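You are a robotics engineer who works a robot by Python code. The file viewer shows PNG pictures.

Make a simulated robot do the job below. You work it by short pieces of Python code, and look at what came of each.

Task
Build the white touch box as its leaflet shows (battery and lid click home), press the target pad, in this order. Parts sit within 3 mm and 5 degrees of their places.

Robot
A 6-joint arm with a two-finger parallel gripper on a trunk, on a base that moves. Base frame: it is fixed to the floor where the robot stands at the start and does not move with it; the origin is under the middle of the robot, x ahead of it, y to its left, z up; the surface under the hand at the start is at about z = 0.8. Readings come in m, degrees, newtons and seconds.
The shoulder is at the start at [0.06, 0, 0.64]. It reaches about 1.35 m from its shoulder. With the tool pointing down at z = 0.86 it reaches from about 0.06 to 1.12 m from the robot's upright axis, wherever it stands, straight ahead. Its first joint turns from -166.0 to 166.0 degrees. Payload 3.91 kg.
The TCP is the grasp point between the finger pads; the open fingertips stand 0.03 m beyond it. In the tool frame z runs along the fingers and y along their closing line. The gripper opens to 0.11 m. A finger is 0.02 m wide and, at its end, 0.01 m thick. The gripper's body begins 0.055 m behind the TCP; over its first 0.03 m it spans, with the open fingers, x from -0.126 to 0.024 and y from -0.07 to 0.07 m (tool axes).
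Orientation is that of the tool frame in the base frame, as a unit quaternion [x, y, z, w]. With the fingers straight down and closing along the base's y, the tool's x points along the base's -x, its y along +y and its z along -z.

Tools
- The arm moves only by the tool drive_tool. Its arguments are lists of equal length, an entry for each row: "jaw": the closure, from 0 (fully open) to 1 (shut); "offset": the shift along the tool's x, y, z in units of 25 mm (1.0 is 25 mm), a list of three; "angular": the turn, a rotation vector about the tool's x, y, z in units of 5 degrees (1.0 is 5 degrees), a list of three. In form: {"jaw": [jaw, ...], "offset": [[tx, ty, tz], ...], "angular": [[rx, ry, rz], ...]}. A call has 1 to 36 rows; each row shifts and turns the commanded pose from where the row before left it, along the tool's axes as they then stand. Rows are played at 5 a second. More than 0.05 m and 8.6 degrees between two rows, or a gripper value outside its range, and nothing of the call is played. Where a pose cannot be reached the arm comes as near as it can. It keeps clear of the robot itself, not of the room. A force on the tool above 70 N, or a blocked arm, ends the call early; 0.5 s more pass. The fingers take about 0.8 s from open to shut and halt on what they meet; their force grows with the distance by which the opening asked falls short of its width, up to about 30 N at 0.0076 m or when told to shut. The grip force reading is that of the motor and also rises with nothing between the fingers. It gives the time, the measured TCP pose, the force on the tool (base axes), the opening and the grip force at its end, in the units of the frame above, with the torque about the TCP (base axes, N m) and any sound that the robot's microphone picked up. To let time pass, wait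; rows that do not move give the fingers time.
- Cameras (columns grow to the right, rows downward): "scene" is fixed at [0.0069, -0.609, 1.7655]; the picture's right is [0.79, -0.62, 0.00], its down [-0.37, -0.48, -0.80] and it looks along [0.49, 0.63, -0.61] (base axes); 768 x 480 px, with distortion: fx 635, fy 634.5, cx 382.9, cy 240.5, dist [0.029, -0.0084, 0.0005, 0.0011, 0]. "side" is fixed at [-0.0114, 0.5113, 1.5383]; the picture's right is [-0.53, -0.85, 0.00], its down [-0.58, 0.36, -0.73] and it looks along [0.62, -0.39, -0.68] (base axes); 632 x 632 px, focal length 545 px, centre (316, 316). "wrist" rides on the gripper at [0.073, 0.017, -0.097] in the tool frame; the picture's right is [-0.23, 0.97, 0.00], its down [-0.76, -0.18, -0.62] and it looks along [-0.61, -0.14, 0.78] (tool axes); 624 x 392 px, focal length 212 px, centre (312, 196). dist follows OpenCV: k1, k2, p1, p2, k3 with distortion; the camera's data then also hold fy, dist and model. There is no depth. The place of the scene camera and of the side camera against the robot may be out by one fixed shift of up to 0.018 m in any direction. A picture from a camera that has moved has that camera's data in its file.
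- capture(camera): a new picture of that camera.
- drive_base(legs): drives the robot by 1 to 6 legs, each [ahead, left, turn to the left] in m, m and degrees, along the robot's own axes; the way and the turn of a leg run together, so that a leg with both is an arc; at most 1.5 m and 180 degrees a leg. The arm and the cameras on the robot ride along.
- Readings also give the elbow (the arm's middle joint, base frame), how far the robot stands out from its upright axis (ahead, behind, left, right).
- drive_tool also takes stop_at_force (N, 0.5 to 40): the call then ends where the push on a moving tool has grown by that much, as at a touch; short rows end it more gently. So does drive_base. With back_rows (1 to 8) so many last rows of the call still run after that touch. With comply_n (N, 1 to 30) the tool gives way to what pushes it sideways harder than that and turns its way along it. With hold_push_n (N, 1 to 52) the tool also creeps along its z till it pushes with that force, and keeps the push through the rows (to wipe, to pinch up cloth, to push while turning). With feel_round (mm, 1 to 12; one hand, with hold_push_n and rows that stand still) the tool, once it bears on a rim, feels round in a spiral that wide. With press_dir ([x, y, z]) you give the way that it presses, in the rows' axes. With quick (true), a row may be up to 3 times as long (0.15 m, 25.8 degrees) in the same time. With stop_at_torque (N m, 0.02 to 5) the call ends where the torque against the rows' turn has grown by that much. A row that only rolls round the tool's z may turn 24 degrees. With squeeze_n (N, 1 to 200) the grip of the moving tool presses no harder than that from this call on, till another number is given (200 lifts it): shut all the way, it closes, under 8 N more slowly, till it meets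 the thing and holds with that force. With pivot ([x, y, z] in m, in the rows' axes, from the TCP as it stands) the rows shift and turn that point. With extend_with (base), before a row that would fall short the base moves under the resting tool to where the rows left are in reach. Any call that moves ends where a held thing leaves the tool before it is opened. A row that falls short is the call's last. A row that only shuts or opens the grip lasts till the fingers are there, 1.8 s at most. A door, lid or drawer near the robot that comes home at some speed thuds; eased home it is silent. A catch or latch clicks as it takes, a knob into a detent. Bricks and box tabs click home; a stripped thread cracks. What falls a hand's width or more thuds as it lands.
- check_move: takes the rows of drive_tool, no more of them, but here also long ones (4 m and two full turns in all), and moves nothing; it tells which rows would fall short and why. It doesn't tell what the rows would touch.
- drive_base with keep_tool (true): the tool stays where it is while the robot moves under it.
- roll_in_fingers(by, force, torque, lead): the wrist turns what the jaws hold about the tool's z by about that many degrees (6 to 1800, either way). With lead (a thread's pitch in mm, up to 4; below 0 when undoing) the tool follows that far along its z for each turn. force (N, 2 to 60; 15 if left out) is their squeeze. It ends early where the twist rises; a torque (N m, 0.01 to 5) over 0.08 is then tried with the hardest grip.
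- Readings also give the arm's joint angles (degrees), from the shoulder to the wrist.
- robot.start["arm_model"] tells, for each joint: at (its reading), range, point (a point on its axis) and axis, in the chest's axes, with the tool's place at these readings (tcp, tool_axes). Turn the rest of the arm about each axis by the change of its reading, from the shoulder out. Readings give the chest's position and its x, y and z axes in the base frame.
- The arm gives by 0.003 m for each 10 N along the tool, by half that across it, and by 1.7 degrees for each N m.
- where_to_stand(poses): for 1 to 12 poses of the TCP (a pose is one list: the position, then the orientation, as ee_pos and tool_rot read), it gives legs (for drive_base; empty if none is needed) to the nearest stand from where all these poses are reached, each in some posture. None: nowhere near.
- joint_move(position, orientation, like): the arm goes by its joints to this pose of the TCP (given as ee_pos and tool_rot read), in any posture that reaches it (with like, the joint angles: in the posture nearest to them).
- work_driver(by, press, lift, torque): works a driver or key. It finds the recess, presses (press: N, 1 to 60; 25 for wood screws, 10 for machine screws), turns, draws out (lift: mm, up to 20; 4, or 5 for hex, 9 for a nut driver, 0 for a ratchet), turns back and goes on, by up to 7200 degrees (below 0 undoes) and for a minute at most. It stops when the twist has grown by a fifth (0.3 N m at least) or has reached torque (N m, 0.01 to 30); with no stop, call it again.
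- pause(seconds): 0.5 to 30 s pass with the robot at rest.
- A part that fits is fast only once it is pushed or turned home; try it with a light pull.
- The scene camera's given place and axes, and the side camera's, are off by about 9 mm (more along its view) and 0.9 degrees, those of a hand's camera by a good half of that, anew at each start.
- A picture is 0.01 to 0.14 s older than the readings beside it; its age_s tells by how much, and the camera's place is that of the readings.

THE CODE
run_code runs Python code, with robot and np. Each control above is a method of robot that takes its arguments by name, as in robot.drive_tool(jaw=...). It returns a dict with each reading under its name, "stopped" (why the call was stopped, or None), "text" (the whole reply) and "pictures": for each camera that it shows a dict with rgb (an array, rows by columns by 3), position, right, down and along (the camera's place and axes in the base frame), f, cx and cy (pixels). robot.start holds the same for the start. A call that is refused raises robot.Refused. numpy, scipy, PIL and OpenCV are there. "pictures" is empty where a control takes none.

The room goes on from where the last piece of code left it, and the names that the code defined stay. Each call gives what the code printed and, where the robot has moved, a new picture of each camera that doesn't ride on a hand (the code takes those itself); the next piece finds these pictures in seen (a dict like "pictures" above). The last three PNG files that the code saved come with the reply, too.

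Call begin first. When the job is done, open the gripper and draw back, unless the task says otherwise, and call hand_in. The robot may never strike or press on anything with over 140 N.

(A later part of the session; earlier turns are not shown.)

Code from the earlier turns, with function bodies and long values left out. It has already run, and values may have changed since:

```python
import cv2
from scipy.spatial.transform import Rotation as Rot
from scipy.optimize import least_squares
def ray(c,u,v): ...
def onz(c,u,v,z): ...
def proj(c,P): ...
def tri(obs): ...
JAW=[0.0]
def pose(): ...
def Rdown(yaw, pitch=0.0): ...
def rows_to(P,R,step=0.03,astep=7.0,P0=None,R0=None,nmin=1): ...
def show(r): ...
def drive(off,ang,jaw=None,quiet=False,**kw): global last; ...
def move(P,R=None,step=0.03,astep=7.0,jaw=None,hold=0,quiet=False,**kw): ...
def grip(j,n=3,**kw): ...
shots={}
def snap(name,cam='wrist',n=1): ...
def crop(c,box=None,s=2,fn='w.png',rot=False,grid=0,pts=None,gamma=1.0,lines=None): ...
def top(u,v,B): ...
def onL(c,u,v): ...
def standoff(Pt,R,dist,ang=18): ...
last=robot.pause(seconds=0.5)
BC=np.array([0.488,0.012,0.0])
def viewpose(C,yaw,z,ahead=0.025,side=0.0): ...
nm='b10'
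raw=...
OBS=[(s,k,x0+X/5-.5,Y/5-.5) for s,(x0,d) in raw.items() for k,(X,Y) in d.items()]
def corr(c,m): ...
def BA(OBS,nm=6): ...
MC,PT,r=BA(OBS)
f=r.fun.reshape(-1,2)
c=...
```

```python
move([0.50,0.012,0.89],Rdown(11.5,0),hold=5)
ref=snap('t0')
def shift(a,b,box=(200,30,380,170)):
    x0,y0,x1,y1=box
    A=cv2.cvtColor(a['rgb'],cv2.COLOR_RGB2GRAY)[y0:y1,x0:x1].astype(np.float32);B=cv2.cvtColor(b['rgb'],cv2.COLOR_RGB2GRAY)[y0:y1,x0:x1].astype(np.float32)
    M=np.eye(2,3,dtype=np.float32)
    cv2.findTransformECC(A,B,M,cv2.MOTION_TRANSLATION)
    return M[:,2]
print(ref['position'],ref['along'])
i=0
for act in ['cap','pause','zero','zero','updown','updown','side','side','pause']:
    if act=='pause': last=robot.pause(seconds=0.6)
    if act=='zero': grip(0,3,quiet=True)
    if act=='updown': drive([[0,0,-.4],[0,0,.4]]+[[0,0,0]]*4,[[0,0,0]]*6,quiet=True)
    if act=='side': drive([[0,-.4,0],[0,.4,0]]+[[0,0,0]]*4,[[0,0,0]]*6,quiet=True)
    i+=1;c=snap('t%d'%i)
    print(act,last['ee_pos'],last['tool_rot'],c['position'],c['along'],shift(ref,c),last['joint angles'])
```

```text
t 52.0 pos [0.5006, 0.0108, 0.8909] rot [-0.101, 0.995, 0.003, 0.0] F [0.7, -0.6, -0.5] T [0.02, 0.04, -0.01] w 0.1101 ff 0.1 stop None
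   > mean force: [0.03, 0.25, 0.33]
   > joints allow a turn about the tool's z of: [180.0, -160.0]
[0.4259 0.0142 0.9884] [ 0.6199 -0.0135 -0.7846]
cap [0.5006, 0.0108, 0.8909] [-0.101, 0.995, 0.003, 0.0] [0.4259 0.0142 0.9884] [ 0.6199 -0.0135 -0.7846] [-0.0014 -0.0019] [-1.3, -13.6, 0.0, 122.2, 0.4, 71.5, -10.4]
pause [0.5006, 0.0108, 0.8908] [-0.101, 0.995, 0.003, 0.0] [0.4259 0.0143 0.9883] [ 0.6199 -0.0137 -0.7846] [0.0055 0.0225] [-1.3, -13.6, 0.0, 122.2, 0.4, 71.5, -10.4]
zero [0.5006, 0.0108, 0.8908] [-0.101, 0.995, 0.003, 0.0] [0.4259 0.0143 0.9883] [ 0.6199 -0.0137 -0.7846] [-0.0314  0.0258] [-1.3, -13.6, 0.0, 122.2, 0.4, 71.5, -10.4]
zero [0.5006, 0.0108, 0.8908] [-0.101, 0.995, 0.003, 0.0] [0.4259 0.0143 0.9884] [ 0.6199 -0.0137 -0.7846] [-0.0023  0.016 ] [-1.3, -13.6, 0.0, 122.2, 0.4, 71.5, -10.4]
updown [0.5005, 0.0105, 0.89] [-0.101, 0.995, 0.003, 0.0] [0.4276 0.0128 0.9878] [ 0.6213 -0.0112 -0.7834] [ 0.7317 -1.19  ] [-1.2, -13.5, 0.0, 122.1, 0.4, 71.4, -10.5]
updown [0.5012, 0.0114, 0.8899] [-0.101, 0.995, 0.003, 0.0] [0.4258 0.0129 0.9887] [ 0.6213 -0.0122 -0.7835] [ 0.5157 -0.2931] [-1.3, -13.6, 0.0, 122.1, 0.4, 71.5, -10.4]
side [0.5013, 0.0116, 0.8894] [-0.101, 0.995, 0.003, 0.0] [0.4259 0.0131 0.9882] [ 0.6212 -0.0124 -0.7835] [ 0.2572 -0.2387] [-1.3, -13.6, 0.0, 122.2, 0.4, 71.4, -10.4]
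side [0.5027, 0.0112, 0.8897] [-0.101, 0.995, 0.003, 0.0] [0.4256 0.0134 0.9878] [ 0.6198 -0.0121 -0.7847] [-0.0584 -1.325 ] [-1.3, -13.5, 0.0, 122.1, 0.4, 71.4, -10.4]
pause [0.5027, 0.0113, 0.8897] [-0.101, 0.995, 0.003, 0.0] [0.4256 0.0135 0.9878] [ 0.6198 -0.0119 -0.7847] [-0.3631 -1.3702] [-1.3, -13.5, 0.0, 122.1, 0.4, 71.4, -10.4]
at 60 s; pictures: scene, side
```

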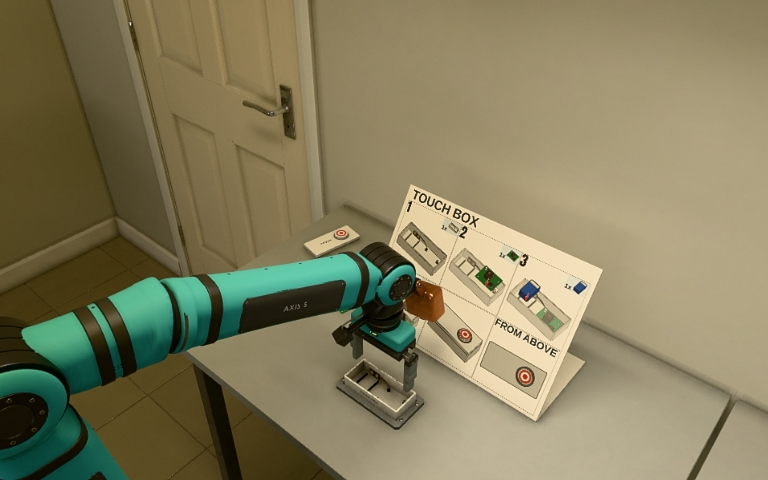

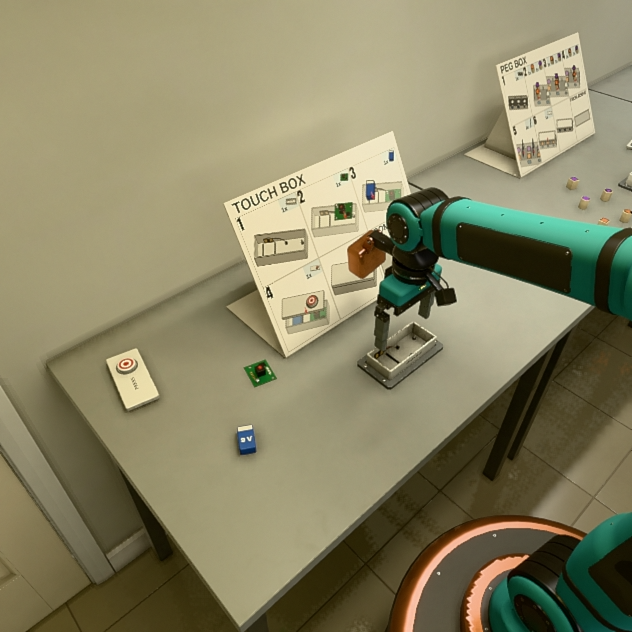

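```python
allw=[c for k,c in shots.items()]
Mn=np.mean([Rot.from_quat(c['quat']).inv().as_matrix()@np.stack([c['right'],c['down'],c['along']],1) for c in allw],0)
Rn=Rot.from_matrix(Mn); pn=np.mean([Rot.from_quat(c['quat']).inv().apply(c['position']-c['tcp']) for c in allw],0)
print(pn,Rn.as_matrix())
def toolprior(c):
    Rc=Rot.from_matrix(np.stack([c['right'],c['down'],c['along']],1))*Rn.inv()
    R=Rot.concatenate([Rc,Rot.from_quat(c['quat'])]).mean()
    return (c['tcp']+c['position']-R.apply(pn))/2,R
def mkcam(P,R,m):
    Rc=(R*Rn*Rot.from_rotvec(m[3:6])).as_matrix()
    return dict(position=P+R.apply(pn+m[:3]),right=Rc[:,0],down=Rc[:,1],along=Rc[:,2],f=212.*(1+(m[6] if len(m)>6 else 0)),cx=311.5,cy=195.5)
FO=[((1,1),(1067,652)),((-1,1),(1067,792)),((1,-1),(201,842)),((-1,-1),(266,951))]
def BA2(OBS,nm=6,usef=1.0):
    names=sorted({o[1] for o in OBS});vs=sorted({o[0] for o in OBS});pr={s:toolprior(shots[s]) for s in vs}
    X0=np.array([tri([(shots[s],u,v) for s,k,u,v in OBS if k==n]) for n in names])
    idx={s:([names.index(o[1]) for o in OBS if o[0]==s],np.array([o[2:] for o in OBS if o[0]==s])) for s in vs}
    def res(x):
        m=x[:nm];fg=x[nm:nm+3];dp=x[nm+3:nm+3+6*len(vs)].reshape(-1,6);X=x[nm+3+6*len(vs):].reshape(-1,3);out=[]
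        for s,d in zip(vs,dp):
            c=mkcam(pr[s][0]+d[:3],Rot.from_rotvec(d[3:])*pr[s][1],m)
            out.append((proj(c,X[idx[s][0]])-idx[s][1]).ravel()/0.3)
        out.append((dp/np.r_[[.0006]*3,[.0015]*3]).ravel())
        c=mkcam(np.zeros(3),Rot.identity(),m)
        for (sx,sy),(a,b) in FO:
            out.append(usef*(proj(c,[sx*(0.01+fg[0]),sy*(0.055+fg[1]),0.03+fg[2]])[0]-(180+a/5-.5,b/5-.5))/0.5)
        out.append(fg/0.003); out.append(m[:6]/np.r_[[.006]*3,[.01]*3])
        return np.concatenate(out)
    r=least_squares(res,np.r_[np.zeros(nm+3+6*len(vs)),X0.ravel()],loss='soft_l1',f_scale=1.5,x_scale=1e-3)
    cov=np.linalg.inv(r.jac.T@r.jac)
    print('rms',np.sqrt(np.mean(r.fun**2)),'m,fg',r.x[:nm+3]*1000,'\nsd',np.sqrt(np.diag(cov))[:nm+3]*1000)
    dp=r.x[nm+3:nm+3+6*len(vs)].reshape(-1,6)
    return r.x[:nm],dict(zip(names,r.x[nm+3+6*len(vs):].reshape(-1,3))),dict(zip(vs,dp)),r
BA2(OBS,6,0.0);BA2(OBS,7)
MC,PT,DP,r=BA2(OBS)
print(r.fun[-17:-9])
for k,v in DP.items():print(k,v*1000)
O=(PT['iFL']+PT['iFR']+PT['iNL']+PT['iNR'])/4
ey=PT['iFL']+PT['iNL']-PT['iFR']-PT['iNR'];yawB=np.degrees(np.arctan2(-ey[0],ey[1]));print(O,yawB)
RB=Rot.from_euler('z',yawB,degrees=True)
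for k,v in PT.items():print(k,v,RB.inv().apply(v-O)*1000)
```

```text
[ 0.0728  0.0179 -0.0977] [[-0.2278 -0.7622 -0.606 ]
 [ 0.9737 -0.1783 -0.1417]
 [-0.     -0.6223  0.7827]]
rms 0.8369457052882568 m,fg [-5.4939  3.3761  7.1979 -9.0833 -3.2827 -0.5905 -0.      0.     -0.    ] 
sd [0.9733 0.6189 1.8497 2.758  3.9158 4.5719 3.     3.     3.    ]
rms 0.8464929508158155 m,fg [-5.5212  3.1468  7.3309 -9.6692 -4.5702  2.438  -3.4051 -0.5639  0.9399  0.1537] 
sd [0.9607 0.5523 1.8289 2.7403 2.9269 2.2278 3.8896 0.2156 0.7419 1.2472]
rms 0.8459376913634377 m,fg [-5.4499  3.1613  7.3435 -9.3063 -4.6937  2.4654 -0.5835  0.8021  0.2553] 
sd [0.9427 0.5509 1.8034 2.7117 2.9333 2.2308 0.213  0.711  1.2471]
[-0.313   0.0932 -0.4325 -0.2222 -0.5195 -0.103  -0.3531  0.1888]
b1 [ 0.0983 -0.484   0.4068 -0.15    0.4083 -0.2929]
b10 [ 0.2017 -0.915  -0.2456  0.2401  0.1112 -0.2061]
b2 [-0.0097  0.1956  0.1433 -0.4936  0.3967 -0.1727]
b3 [-0.7327  0.1419 -0.4797  0.3188  0.2421 -0.6779]
b4 [ 0.0525  0.6668  0.706   0.6351 -0.1991  0.6089]
b5 [ 0.6566  0.08   -0.4097 -0.2183 -0.1187  1.2227]
b6 [ 0.1803  0.1193  0.5322 -0.5014 -0.6254 -0.0781]
b7 [ 0.8513 -0.42    0.5277 -0.3015 -0.1888 -1.1563]
b8 [-0.9522  0.1737 -0.5479  0.3201 -0.2892  0.1998]
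b9 [-0.5053  0.2191 -0.5672  0.2222  0.3103  0.5694]
[0.4944 0.0132 0.8291] 10.827621112503964
g1 [0.5127 0.0443 0.8119] [ 23.7869  27.0808 -17.1862]
g2 [0.5107 0.0571 0.8113] [ 24.2112  40.1033 -17.8442]
iFL [0.5082 0.0785 0.8291] [25.7674 61.564   0.0044]
iFR [ 0.5311 -0.0423  0.8286] [ 25.6113 -61.4154  -0.4891]
iNL [0.4576 0.0686 0.8296] [-25.7674  61.3961   0.4831]
iNR [ 0.4808 -0.0521  0.8291] [-25.6113 -61.5447   0.0016]
pinA [0.4805 0.0015 0.8131] [-15.9079  -8.8428 -16.0058]
pinB [ 0.5144 -0.0346  0.8132] [ 10.6117 -50.6499 -15.9041]
r1F [0.5103 0.0359 0.8069] [ 19.8753  19.3621 -22.2087]
r1N [0.4717 0.0285 0.8063] [-19.4927  19.2788 -22.8205]
r2F [0.5048 0.0641 0.8075] [ 19.7711  48.1048 -21.5763]
r2N [0.4663 0.0568 0.8065] [-19.462   48.1428 -22.5685]
restA [ 0.4882 -0.0394  0.8056] [-15.9956 -50.5046 -23.5398]
restB [0.5118 0.0074 0.8051] [ 15.9355  -8.9834 -23.9847]
at 60 s; pictures: none, as the robot has not moved
```

```python
# track the commanded pose
CMD=[np.array([0.501,0.0112,0.890]),Rdown(11.5,0)]
def drive(off,ang,jaw=None,quiet=False,**kw):
    global last
    if jaw is not None and np.isscalar(jaw): JAW[0]=jaw
    j=[JAW[0]]*len(off) if (jaw is None or np.isscalar(jaw)) else list(jaw)
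    JAW[0]=j[-1]
    last=robot.drive_tool(jaw=j,offset=off,angular=ang,**kw)
    if last['stopped'] or 'hold_push_n' in kw or 'comply_n' in kw:
        CMD[0],CMD[1]=pose()
    else:
        for o,a in zip(off,ang):
            CMD[0]=CMD[0]+CMD[1].apply(np.array(o,float)*0.025); CMD[1]=CMD[1]*Rot.from_rotvec(np.radians(np.array(a,float)*5))
    if not quiet:
        show(last); print('   cmd',CMD[0],'meas-cmd mm',((pose()[0]-CMD[0])*1000).round(1),'deg',np.degrees((pose()[1]*CMD[1].inv()).as_rotvec()).round(2))
    return last
def move(P,R=None,step=0.03,astep=7.0,jaw=None,hold=0,quiet=False,**kw):
    if R is None: R=CMD[1]
    assert (CMD[1].inv()*R).magnitude()<np.radians(150)
    off,ang=rows_to(P,R,step,astep,CMD[0],CMD[1])
    off+= [[0,0,0]]*hold; ang+=[[0,0,0]]*hold
    while off:
        r=drive(off[:36],ang[:36],jaw,quiet=quiet,**kw); off=off[36:];ang=ang[36:]
        if r['stopped']: break
    return r
def snap(name,cam='wrist',n=1):
    c=dict(robot.capture(camera=cam)['pictures'][cam])
    if n>1:
        a=c['rgb'].astype(float)
        for i in range(n-1): a+=robot.capture(camera=cam)['pictures'][cam]['rgb']
        c['rgb']=(a/n).round().astype(np.uint8)
    c['tcp']=pose()[0];c['quat']=pose()[1].as_quat();c['w']=last['gripper_width'];c['cmd']=(CMD[0].copy(),CMD[1])
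    shots[name]=c
    return c
def C(name):
    return mkcam(*toolprior(shots[name]),MC)|{'rgb':shots[name]['rgb']}
move([0.48,0.15,0.95],Rdown(60),quiet=True)
PC=np.array([0.584,0.256,0.8])
move([0.565,0.275,0.90],Rdown(95),hold=5)
c=snap('p1',n=3);crop(c,None,2,fn='p1.png',grid=20)
```

```text
t 64.6 pos [0.566, 0.2764, 0.9007] rot [0.738, -0.675, -0.002, 0.003] F [0.3, 0.6, 0.1] T [0.02, 0.02, 0.0] w 0.1101 ff 0.1 stop None
   > mean force: [0.3, 0.35, -0.01]
   > joints allow a turn about the tool's z of: [240.0, -100.0]
   cmd [0.565 0.275 0.9  ] meas-cmd mm [1.  1.4 0.7] deg [-0.1   0.4   0.11]
at 65 s; pictures: scene, side, p1.png
```

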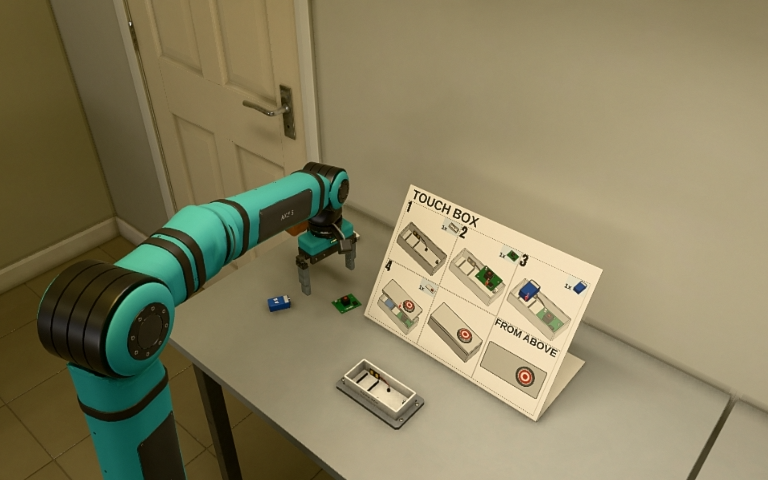

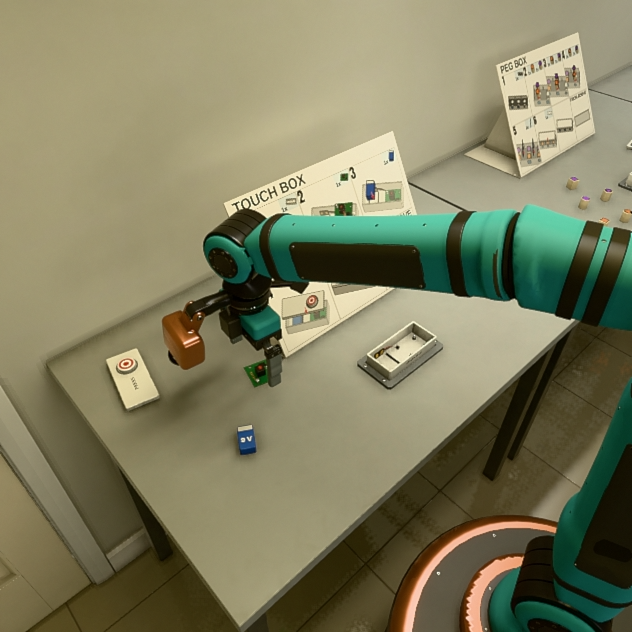

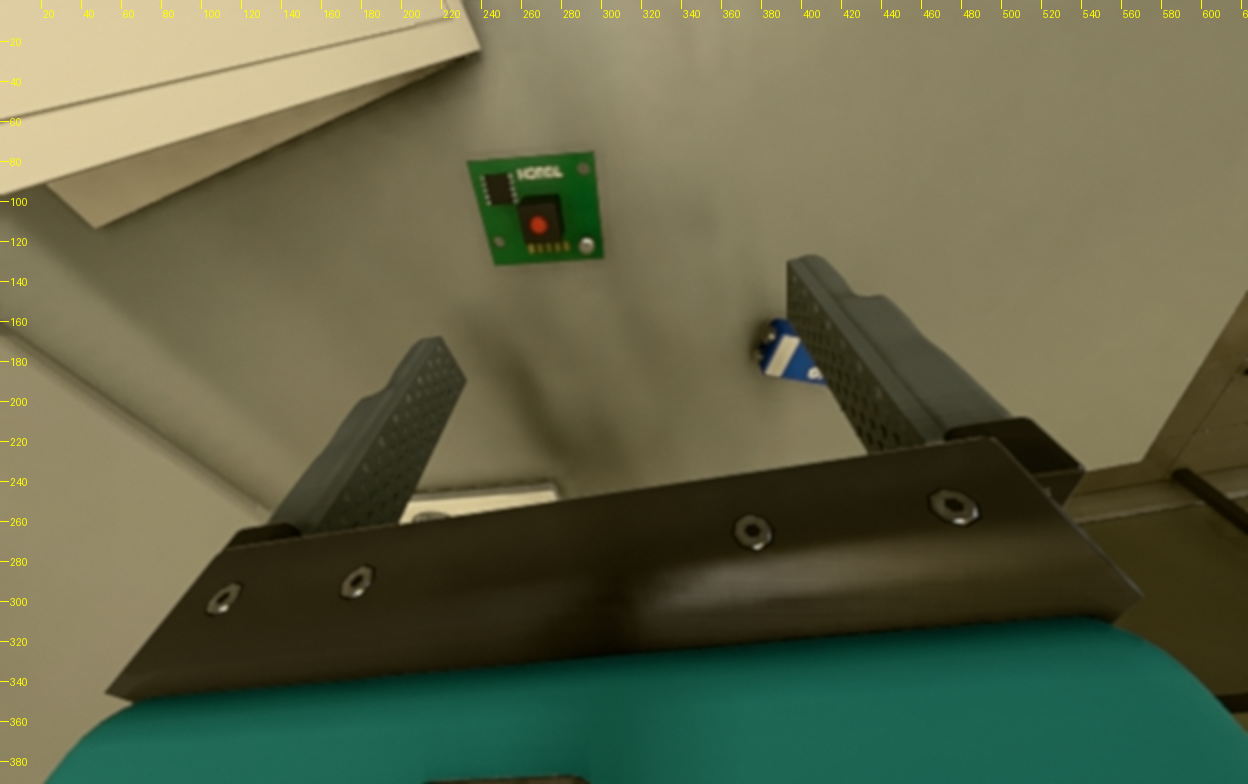

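```python
move([0.570,0.295,0.845],Rdown(88),hold=5)
def around(name,P,h=60,s=9,fn=None,**kw):
    c=C(name);u,v=proj(c,P)[0];x0=int(u)-h;y0=max(0,int(v)-h)
    print(name,'x0,y0,s',x0,y0,s);crop(c,(x0,y0,x0+2*h,y0+2*h),s,fn=fn or name+'.png',grid=10,**kw)
snap('p2',n=4);around('p2',PC,60,9,gamma=0.7)
move([0.565,0.255,0.865],Rdown(88),hold=5)
snap('p3',n=4);around('p3',PC,60,9,gamma=0.7)
move([0.565,0.26,0.865],Rdown(35),hold=5)
snap('p4',n=4);around('p4',PC,60,9,gamma=0.7)
```

```text
t 66.1 pos [0.5691, 0.2956, 0.8466] rot [-0.694, 0.72, 0.002, -0.001] F [-0.1, 0.4, -0.6] T [-0.02, 0.02, -0.01] w 0.1101 ff 0.1 stop None
   > mean force: [0.0, 0.37, -0.19]
   > joints allow a turn about the tool's z of: [230.0, -110.0]
   cmd [0.57  0.295 0.845] meas-cmd mm [-0.9  0.6  1.6] deg [ 0.09  0.24 -0.11]
p2 x0,y0,s 203 38 9
t 67.6 pos [0.5637, 0.254, 0.8661] rot [-0.694, 0.72, 0.002, -0.001] F [0.8, 0.2, -0.6] T [0.01, -0.03, -0.02] w 0.1101 ff 0.0 stop None
   > mean force: [-0.35, -0.39, 0.08]
   > joints allow a turn about the tool's z of: [230.0, -110.0]
   cmd [0.565 0.255 0.865] meas-cmd mm [-1.3 -1.   1.1] deg [ 0.09  0.24 -0.11]
p3 x0,y0,s 221 87 9
t 70.3 pos [0.5646, 0.2593, 0.8673] rot [-0.303, 0.953, 0.002, -0.003] F [0.1, 0.7, 0.5] T [0.02, 0.0, 0.03] w 0.1101 ff 0.0 stop None
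   > mean force: [0.03, 0.01, 0.1]
   > joints allow a turn about the tool's z of: [180.0, -160.0]
   cmd [0.565 0.26  0.865] meas-cmd mm [-0.4 -0.7  2.3] deg [0.12 0.4  0.28]
p4 x0,y0,s 233 98 9
at 70 s; pictures: scene, side, p2.png, p3.png, p4.png
```

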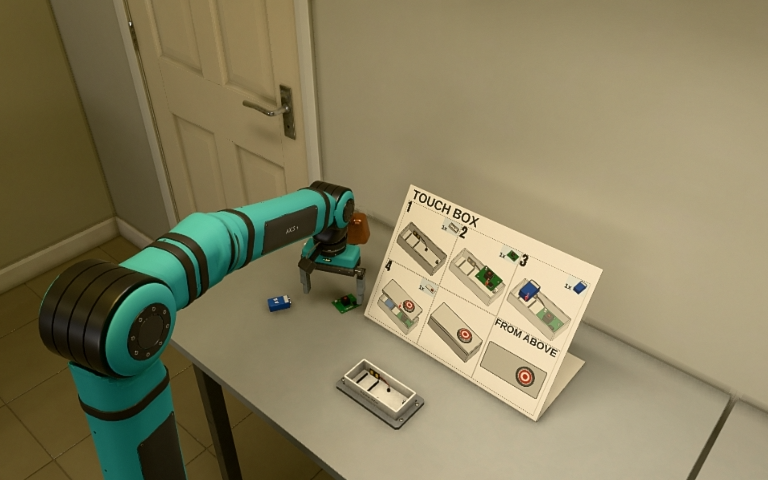

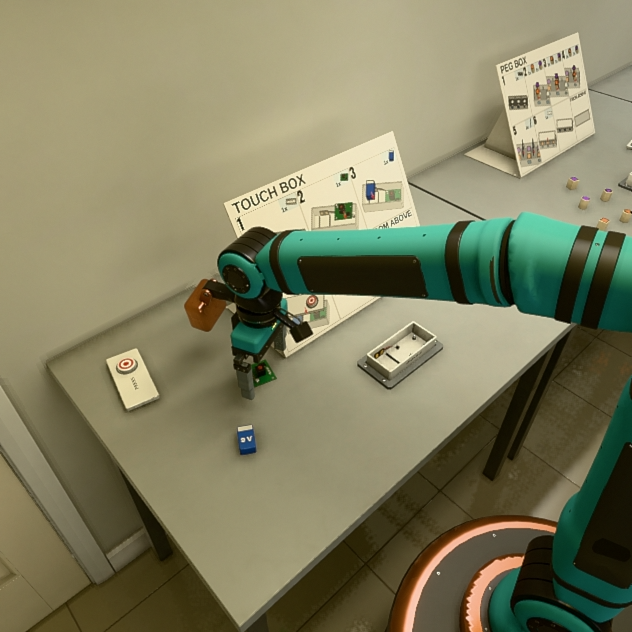

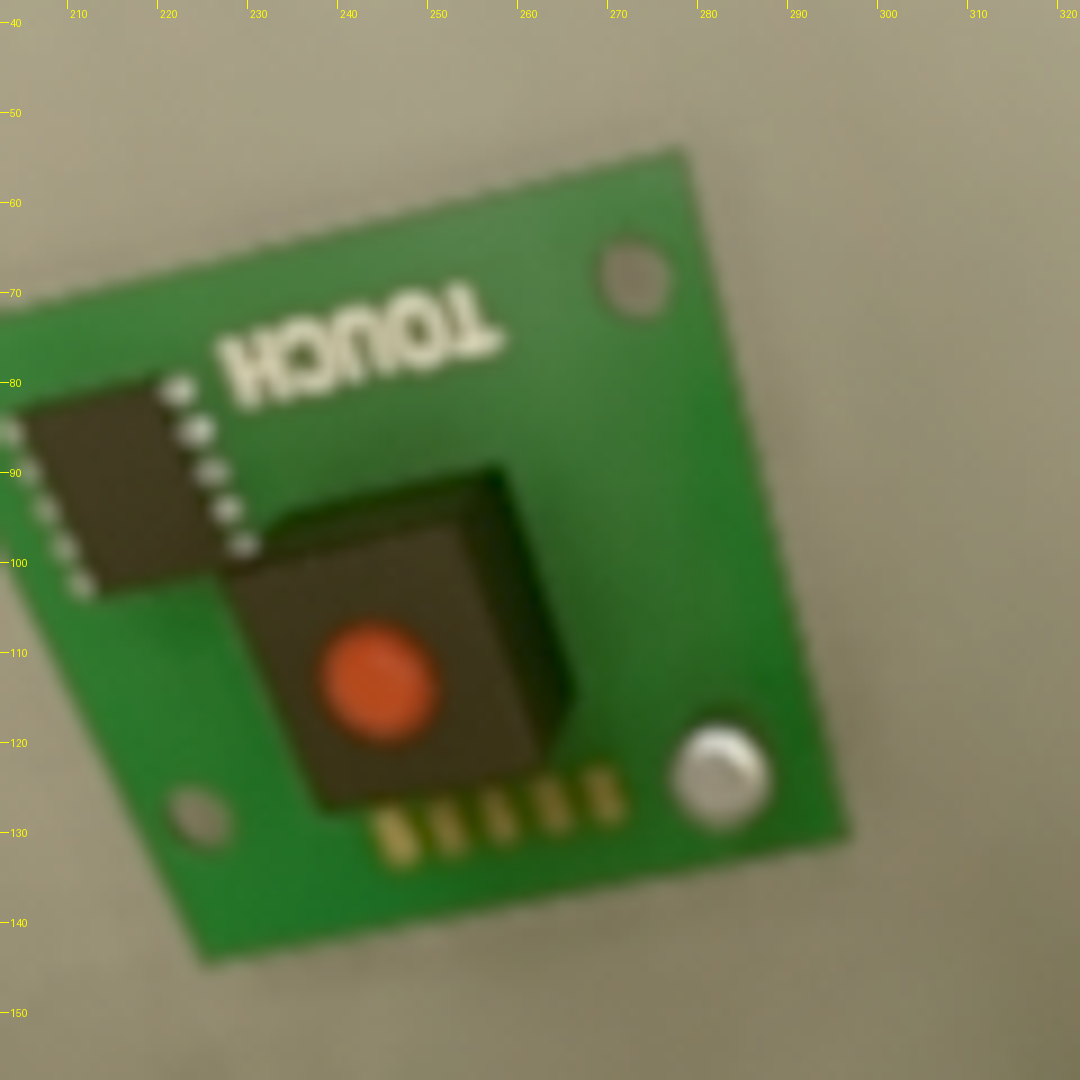

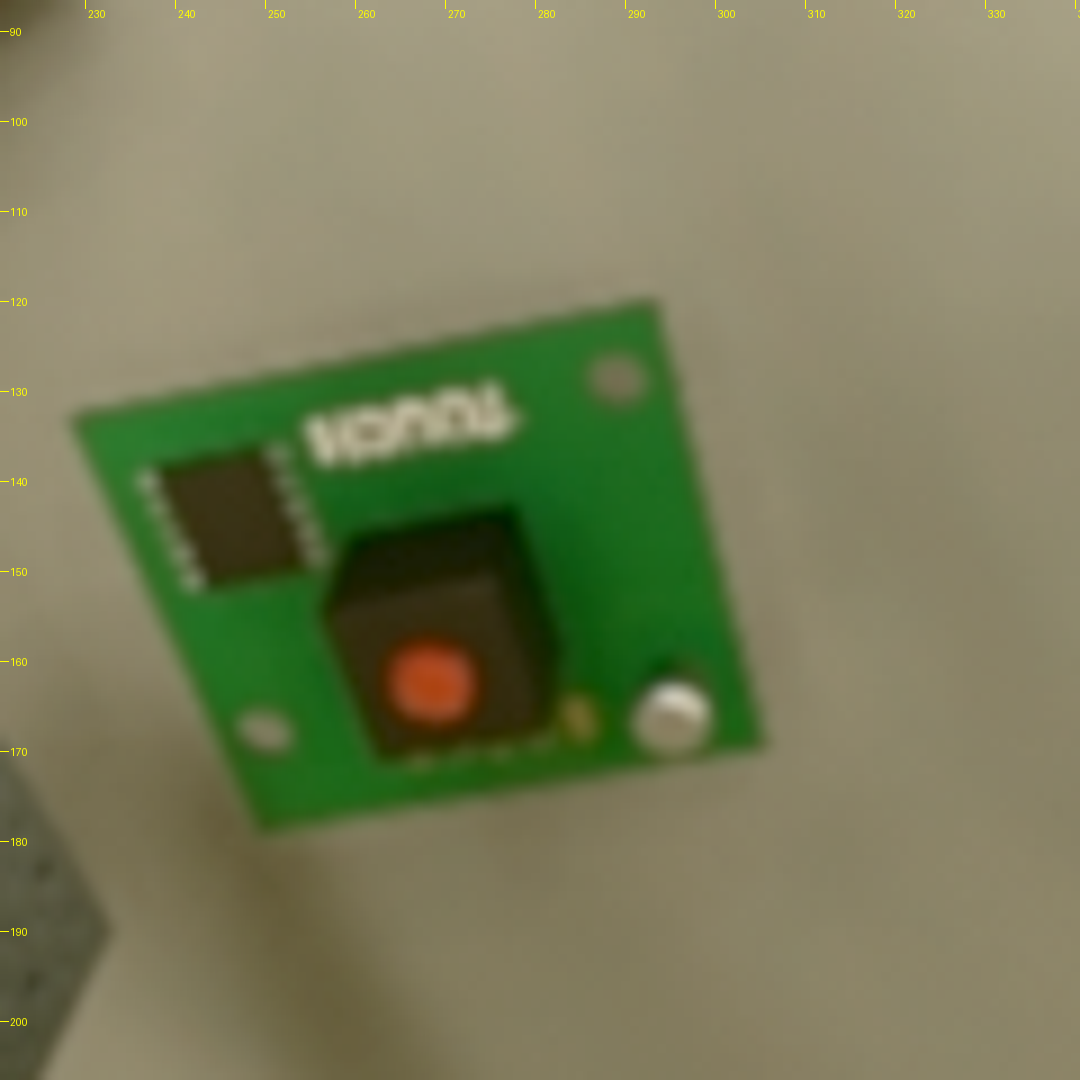

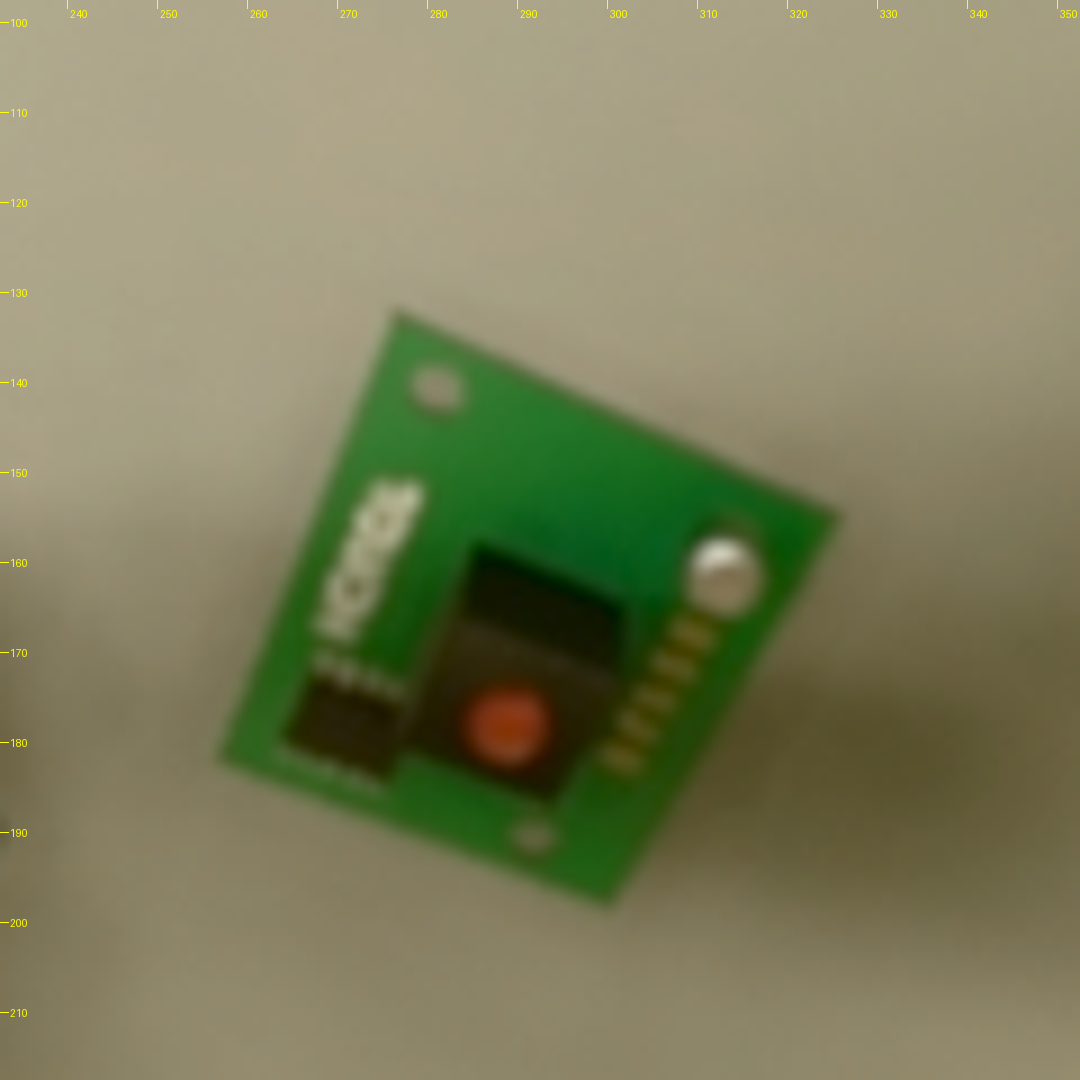

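```python
def mkobs(raw):
    return [(s,k,x0+X/sc-.5,y0+Y/sc-.5) for s,((x0,y0,sc),d) in raw.items() for k,(X,Y) in d.items()]
rawp={'p2':((203,38,9),dict(cNL=(685,148),cFL=(852,838),cFR=(203,968),hA=(634,277),hB=(200,818),btn=(380,682),cap=(720,780),tNL=(455,524),tNR=(218,578),tFL=(545,768),tFR=(325,815),bNL=(503,466),bFL=(578,695),chFR=(100,600),chNR=(18,412))),
'p3':((221,87,9),dict(cNL=(657,298),cNR=(68,416),cFL=(768,745),cFR=(260,833),hA=(616,379),hB=(266,730),btn=(431,682),cap=(671,720),tNL=(494,575),tNR=(322,607),tFR=(380,765),tFL=(548,733),bNL=(515,506),chFR=(208,592),chNR=(158,470))),
'p4':((233,98,9),dict(cNL=(396,309),cFL=(843,515),cNR=(218,762),cFR=(610,908),hA=(437,389),hB=(533,836),btn=(508,725),cap=(723,580),tNL=(460,620),tFL=(615,680),tNR=(405,748),tFR=(553,803),bNL=(476,541),bFL=(627,606),chFR=(385,783),chNR=(283,742))),
'p1':((0,0,2),dict(cNL=(594,152),cNR=(467,161),cFL=(604,258),cFR=(495,265.5),hA=(583.5,168.5),hB=(499.5,242),btn=(539,225),cap=(587,246)))}
OP=mkobs(rawp)
def BA3(OBS,sig=0.3):
    names=sorted({o[1] for o in OBS});vs=sorted({o[0] for o in OBS});pr={s:toolprior(shots[s]) for s in vs}
    X0=np.array([tri([(C(s),u,v) for s,k,u,v in OBS if k==n]) for n in names])
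    idx={s:([names.index(o[1]) for o in OBS if o[0]==s],np.array([o[2:] for o in OBS if o[0]==s])) for s in vs}
    def res(x):
        dp=x[:6*len(vs)].reshape(-1,6);X=x[6*len(vs):].reshape(-1,3);out=[]
        for s,d in zip(vs,dp):
            c=mkcam(pr[s][0]+d[:3],Rot.from_rotvec(d[3:])*pr[s][1],MC)
            out.append((proj(c,X[idx[s][0]])-idx[s][1]).ravel()/sig)
        out.append((dp/np.r_[[.0006]*3,[.0015]*3]).ravel())
        return np.concatenate(out)
    r=least_squares(res,np.r_[np.zeros(6*len(vs)),X0.ravel()],loss='soft_l1',f_scale=1.5,x_scale=1e-3)
    print('rms',np.sqrt(np.mean(r.fun**2)),r.x[:6*len(vs)].reshape(-1,6)[:,:3]*1000)
    return dict(zip(names,r.x[6*len(vs):].reshape(-1,3)))
PP=BA3(OP)
def frame(Q,a='c'):
    O=(Q[a+'FL']+Q[a+'FR']+Q[a+'NL']+Q[a+'NR'])/4
    ey=Q[a+'FL']+Q[a+'NL']-Q[a+'FR']-Q[a+'NR'];ex=Q[a+'FL']+Q[a+'FR']-Q[a+'NL']-Q[a+'NR']
    y1=np.degrees(np.arctan2(-ey[0],ey[1]));y2=np.degrees(np.arctan2(ex[1],ex[0]));print(O,y1,y2)
    R=Rot.from_euler('z',y1,degrees=True)
    for k,v in Q.items():print(k,v,(R.inv().apply(v-O)*1000).round(2))
    return O,y1
OPc,yawP=frame(PP)
```

```text
rms 0.48679839958315896 [[-0.2014 -0.2854 -0.1418]
 [ 0.4613 -0.0981 -0.2958]
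 [-0.4835  0.0327  0.1776]
 [ 0.2181  0.3633  0.2566]]
[0.594  0.2565 0.8016] 85.44595703791443 85.67975141390315
bFL [0.5849 0.2644 0.8041] [7.09 9.71 2.44]
bNL [0.5837 0.2496 0.8042] [-7.67  9.67  2.55]
btn [0.592  0.2566 0.8184] [-0.11  1.95 16.78]
cFL [0.5704 0.28   0.8013] [21.54 25.4  -0.3 ]
cFR [0.6208 0.2759 0.8023] [ 21.48 -25.22   0.69]
cNL [0.5669 0.2371 0.8011] [-21.54  25.42  -0.5 ]
cNR [0.6178 0.2331 0.8017] [-21.48 -25.6    0.11]
cap [0.5763 0.2706 0.8095] [12.62 18.79  7.85]
chFR [0.6124 0.2497 0.8049] [ -5.3  -18.9    3.26]
chNR [0.6118 0.2387 0.8038] [-16.33 -19.18   2.2 ]
hA [0.5723 0.2423 0.8017] [-15.86  20.54   0.04]
hB [0.6153 0.2656 0.8018] [ 10.79 -20.55   0.14]
tFL [0.5846 0.2641 0.8179] [ 6.8   9.96 16.32]
tFR [0.5997 0.2634 0.8173] [ 7.32 -5.11 15.67]
tNL [0.5841 0.2497 0.817 ] [-7.57  9.31 15.42]
tNR [0.5992 0.2489 0.8162] [-7.15 -5.83 14.53]
at 70 s; pictures: none, as the robot has not moved
```

```python
print('leaflet corner',onz(C('p1'),240,25,0.8), onL(C('p1'),0,97), onz(C('p1'),48,114,0.8))
PCBM={'cFL':(21.5,25.4,0),'cFR':(21.5,-25.4,0),'cNL':(-21.5,25.4,0),'cNR':(-21.5,-25.4,0),'hA':(-15.9,20.6,0),'hB':(10.7,-20.6,0),'btn':(-0.1,2.0,16.8),'cap':(12.6,18.8,7.85),
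'tFL':(7.2,9.5,15.5),'tFR':(7.2,-5.5,15.5),'tNL':(-7.4,9.5,15.5),'tNR':(-7.4,-5.5,15.5)}
PCBM={k:np.array(v)/1000 for k,v in PCBM.items()}
RP=Rot.from_euler('z',85.5,degrees=True)
G=OPc+RP.apply([-0.003,0.002,0])
print(G)
move([0.575,0.275,0.885],Rdown(85.5),jaw=0.745,quiet=True)
move([G[0],G[1],0.875],step=0.01,quiet=True)
move([G[0],G[1],0.853],step=0.01,hold=4,stop_at_force=4)
snap('p5',n=3)
around('p5',OPc,60,9,gamma=0.7,pts=proj(C('p5'),[OPc+RP.apply(v) for v in PCBM.values()]))
```

```text
leaflet corner [0.6007 0.2011 0.8   ] [0.6551 0.2114 0.9168] [0.7898 0.2352 0.8   ]
[0.5918 0.2537 0.8016]
t 75.5 pos [0.5898, 0.2534, 0.8541] rot [-0.679, 0.734, 0.002, -0.002] F [0.6, 0.0, -0.8] T [-0.01, 0.02, 0.0] w 0.0279 ff 0.2 stop None
   > mean force: [-0.11, 0.14, -0.03]
   > joints allow a turn about the tool's z of: [230.0, -110.0]
   cmd [0.5918 0.2537 0.853 ] meas-cmd mm [-2.  -0.3  1.1] deg [0.01 0.32 0.04]
p5 x0,y0,s 242 92 9
at 76 s; pictures: scene, side, p5.png
```

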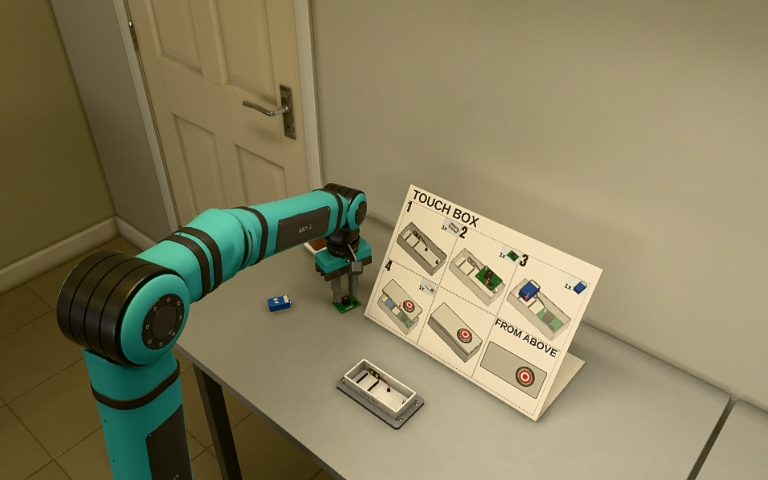

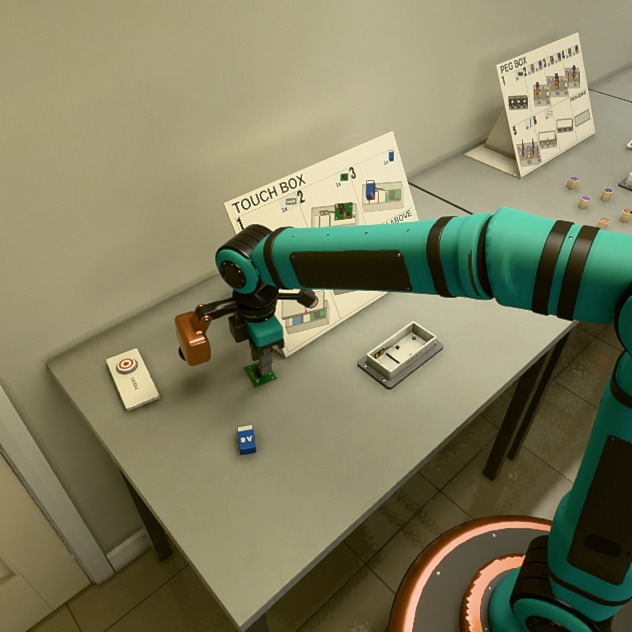

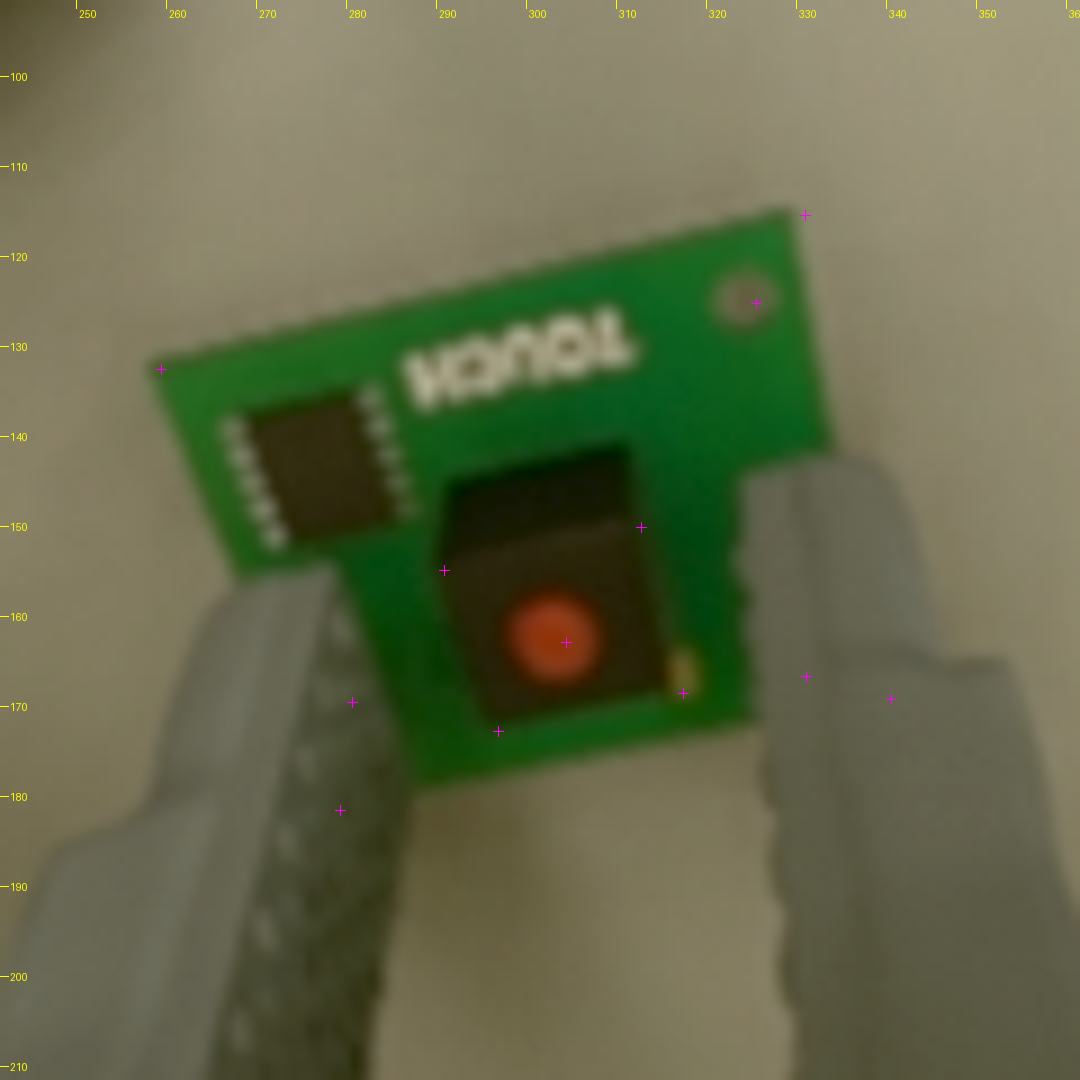

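```python
CT=mkcam(np.zeros(3),Rot.identity(),MC)   # camera in the tool frame
R0=Rot.from_quat([0,1,0,0])
def px(x0,y0,s,d): return {k:(x0+X/s-.5,y0+Y/s-.5) for k,(X,Y) in d.items()}
def pnp(model,obs,t0,yaw0=0,tiltsd=0.5,zsd=None,sig=0.25,verbose=True):
    # pose of the thing in an upright hand frame H (origin TCP; x = -tool x, y = tool y, z = -tool z)
    ks=list(obs);X=np.array([model[k] for k in ks]);U=np.array([obs[k] for k in ks])
    def res(x):
        P=Rot.from_euler('zyx',[x[5],x[4],x[3]],degrees=True).apply(X)+x[:3]/1000
        return np.r_[((proj(CT,R0.apply(P))-U)/sig).ravel(),x[3:5]/tiltsd,[(x[2]-t0[2])/zsd] if zsd else []]
    r=least_squares(res,np.r_[t0,0,0,yaw0])
    sd=np.sqrt(np.diag(np.linalg.inv(r.jac.T@r.jac)))
    if verbose: print('pose mm/deg',r.x.round(2),'sd',sd.round(2),'rms px',(np.sqrt(np.mean(r.fun[:2*len(ks)]**2))*sig).round(2))
    return r.x
o=px(242,92,9,dict(cNL=(794,205),cNR=(146,363),hA=(745,300),btn=(554,638),tFR=(487,727),tNL=(628,520),tNR=(435,566)))
x=pnp(PCBM,o,[0,0,-51])
for k,(u,v) in px(242,92,9,dict(l=(337,563),r=(742,474),l2=(415,792))).items(): print(k,onz(CT,u,v,0.0303)*1000)
```

```text
pose mm/deg [  2.27  -3.74 -52.13  -0.24   0.01   0.03] sd [0.2  0.13 0.47 0.38 0.43 0.27] rms px 0.19
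l [  9.9167 -14.1126  30.3   ]
r [ 9.9306 14.8944 30.3   ]
l2 [-10.0153 -14.664   30.3   ]
at 76 s; pictures: none, as the robot has not moved
```

```python
def hmove(d,yaw=0,hold=4,step=0.01,**kw):
    # shift in the upright hand frame, mm
    return move(CMD[0]+(CMD[1]*R0).apply(np.array(d,float)/1000),Rot.from_euler('z',yaw,degrees=True)*CMD[1],step=step,hold=hold,**kw)
hmove([-0.8,-2.0,-2],hold=2,quiet=True)
hmove([0,0,-14.3],step=0.004,stop_at_force=3)
snap('p6',n=2);around('p6',OPc,60,9,gamma=0.7)
```

```text
t 78.1 pos [0.5925, 0.2535, 0.8384] rot [-0.679, 0.734, 0.001, -0.002] F [-0.5, 0.6, -0.3] T [0.04, 0.04, 0.03] w 0.0279 ff 0.0 stop None
   > mean force: [-0.21, -0.07, 0.15]
   > joints allow a turn about the tool's z of: [230.0, -110.0]
   cmd [0.5937 0.2527 0.8367] meas-cmd mm [-1.2  0.8  1.7] deg [-0.07  0.25  0.04]
p6 x0,y0,s 244 102 9
at 78 s; pictures: scene, side, p6.png
```

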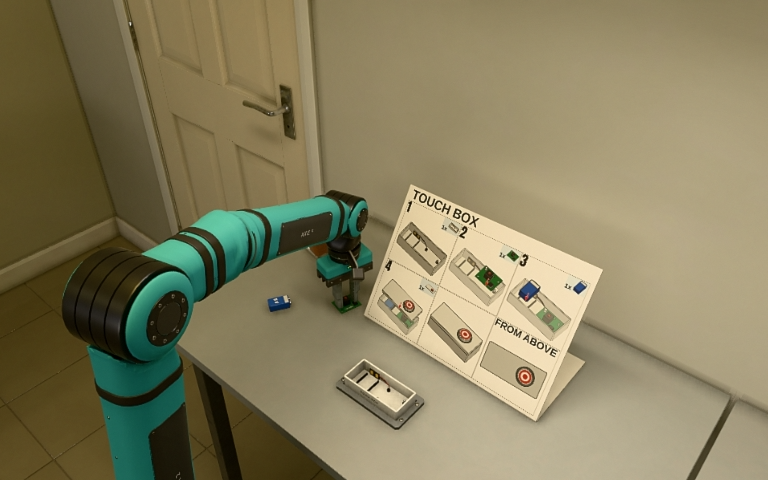

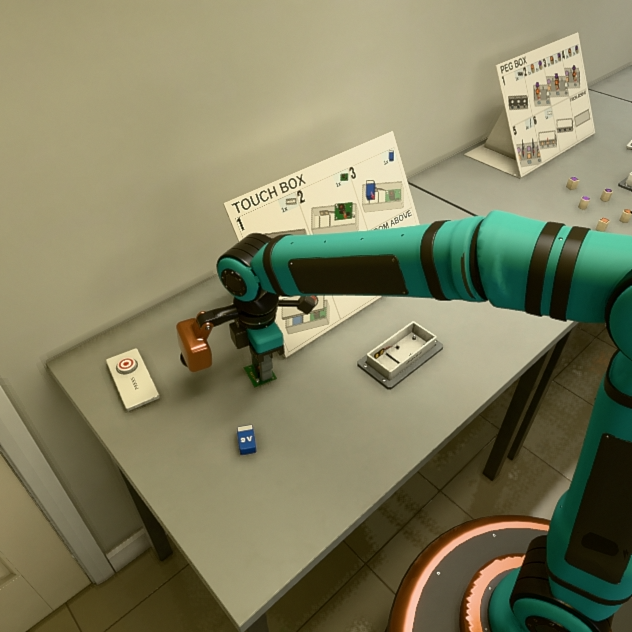

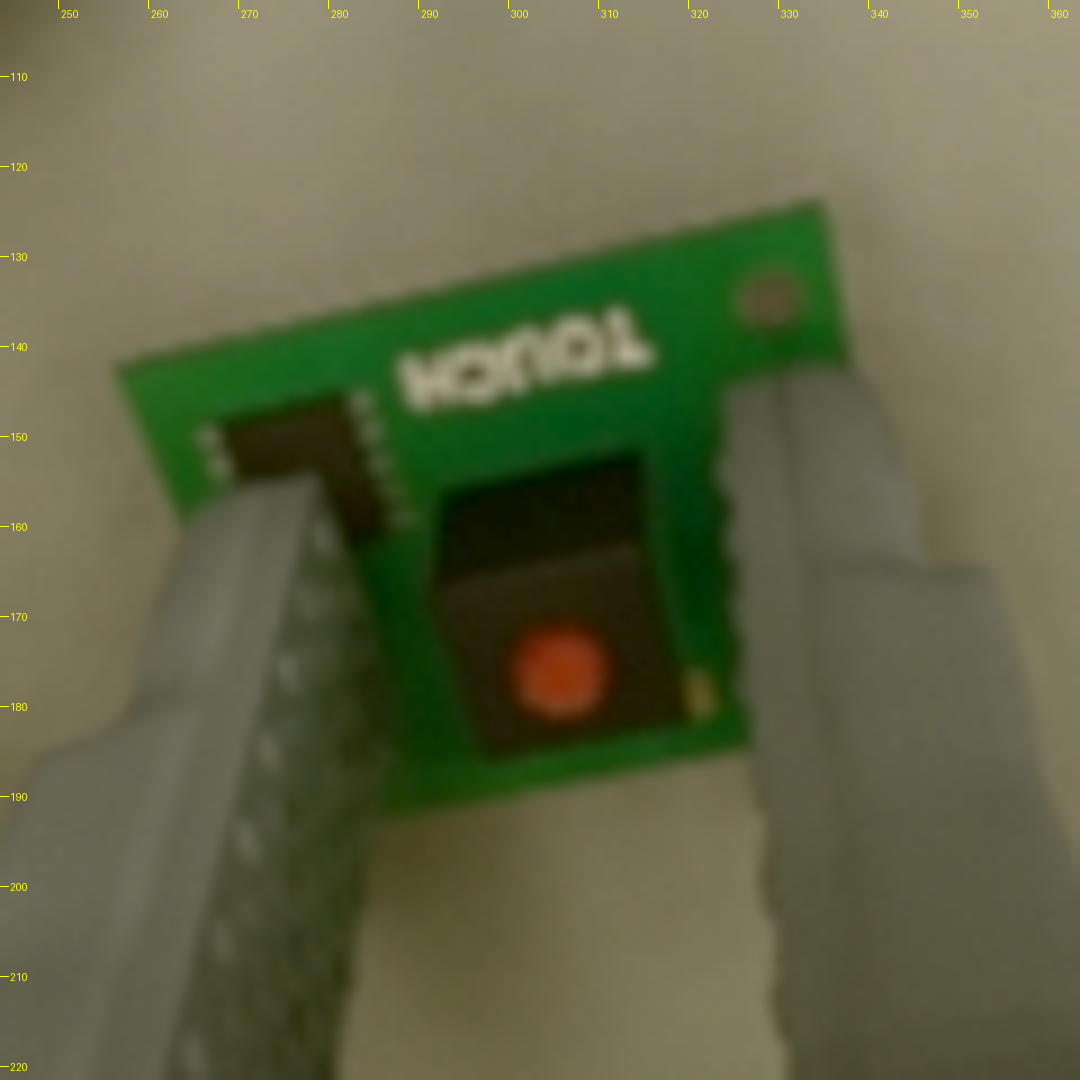

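```python
o=px(244,102,9,dict(cNL=(825,198),cNR=(112,368),hA=(770,299),btn=(560,671),tFR=(488,763),tNL=(640,545),tNR=(433,593)))
x=pnp(PCBM,o,[0,0,-36])
grip(1.0,6,squeeze_n=15)
snap('p7',n=2);crop(shots['p7'],(244,102,364,222),9,fn='p7.png',gamma=.7)
hmove([0,0,30],step=0.008)
snap('p8',n=4);crop(shots['p8'],(244,102,364,222),9,fn='p8.png',gamma=.7)
```

```text
pose mm/deg [  2.9   -1.59 -35.72  -0.29  -0.03   0.17] sd [0.18 0.12 0.38 0.37 0.42 0.27] rms px 0.28
t 80.1 pos [0.5928, 0.2538, 0.8386] rot [-0.679, 0.734, 0.002, -0.001] F [-0.7, -1.0, 0.1] T [-0.03, 0.0, -0.02] w 0.015 ff 14.0 stop None
   > mean force: [-0.17, -0.07, -0.1]
   > joints allow a turn about the tool's z of: [230.0, -110.0]
   cmd [0.5937 0.2527 0.8367] meas-cmd mm [-0.9  1.1  1.9] deg [0.09 0.24 0.04]
t 81.8 pos [0.5921, 0.254, 0.8663] rot [-0.679, 0.734, 0.002, -0.001] F [0.0, -0.5, 0.1] T [0.0, -0.04, 0.0] w 0.015 ff 14.3 stop None
   > mean force: [-0.13, -0.1, 0.03]
   > joints allow a turn about the tool's z of: [230.0, -110.0]
   cmd [0.5937 0.2527 0.8667] meas-cmd mm [-1.6  1.3 -0.4] deg [0.09 0.24 0.04]
at 82 s; pictures: scene, side, p7.png, p8.png
```

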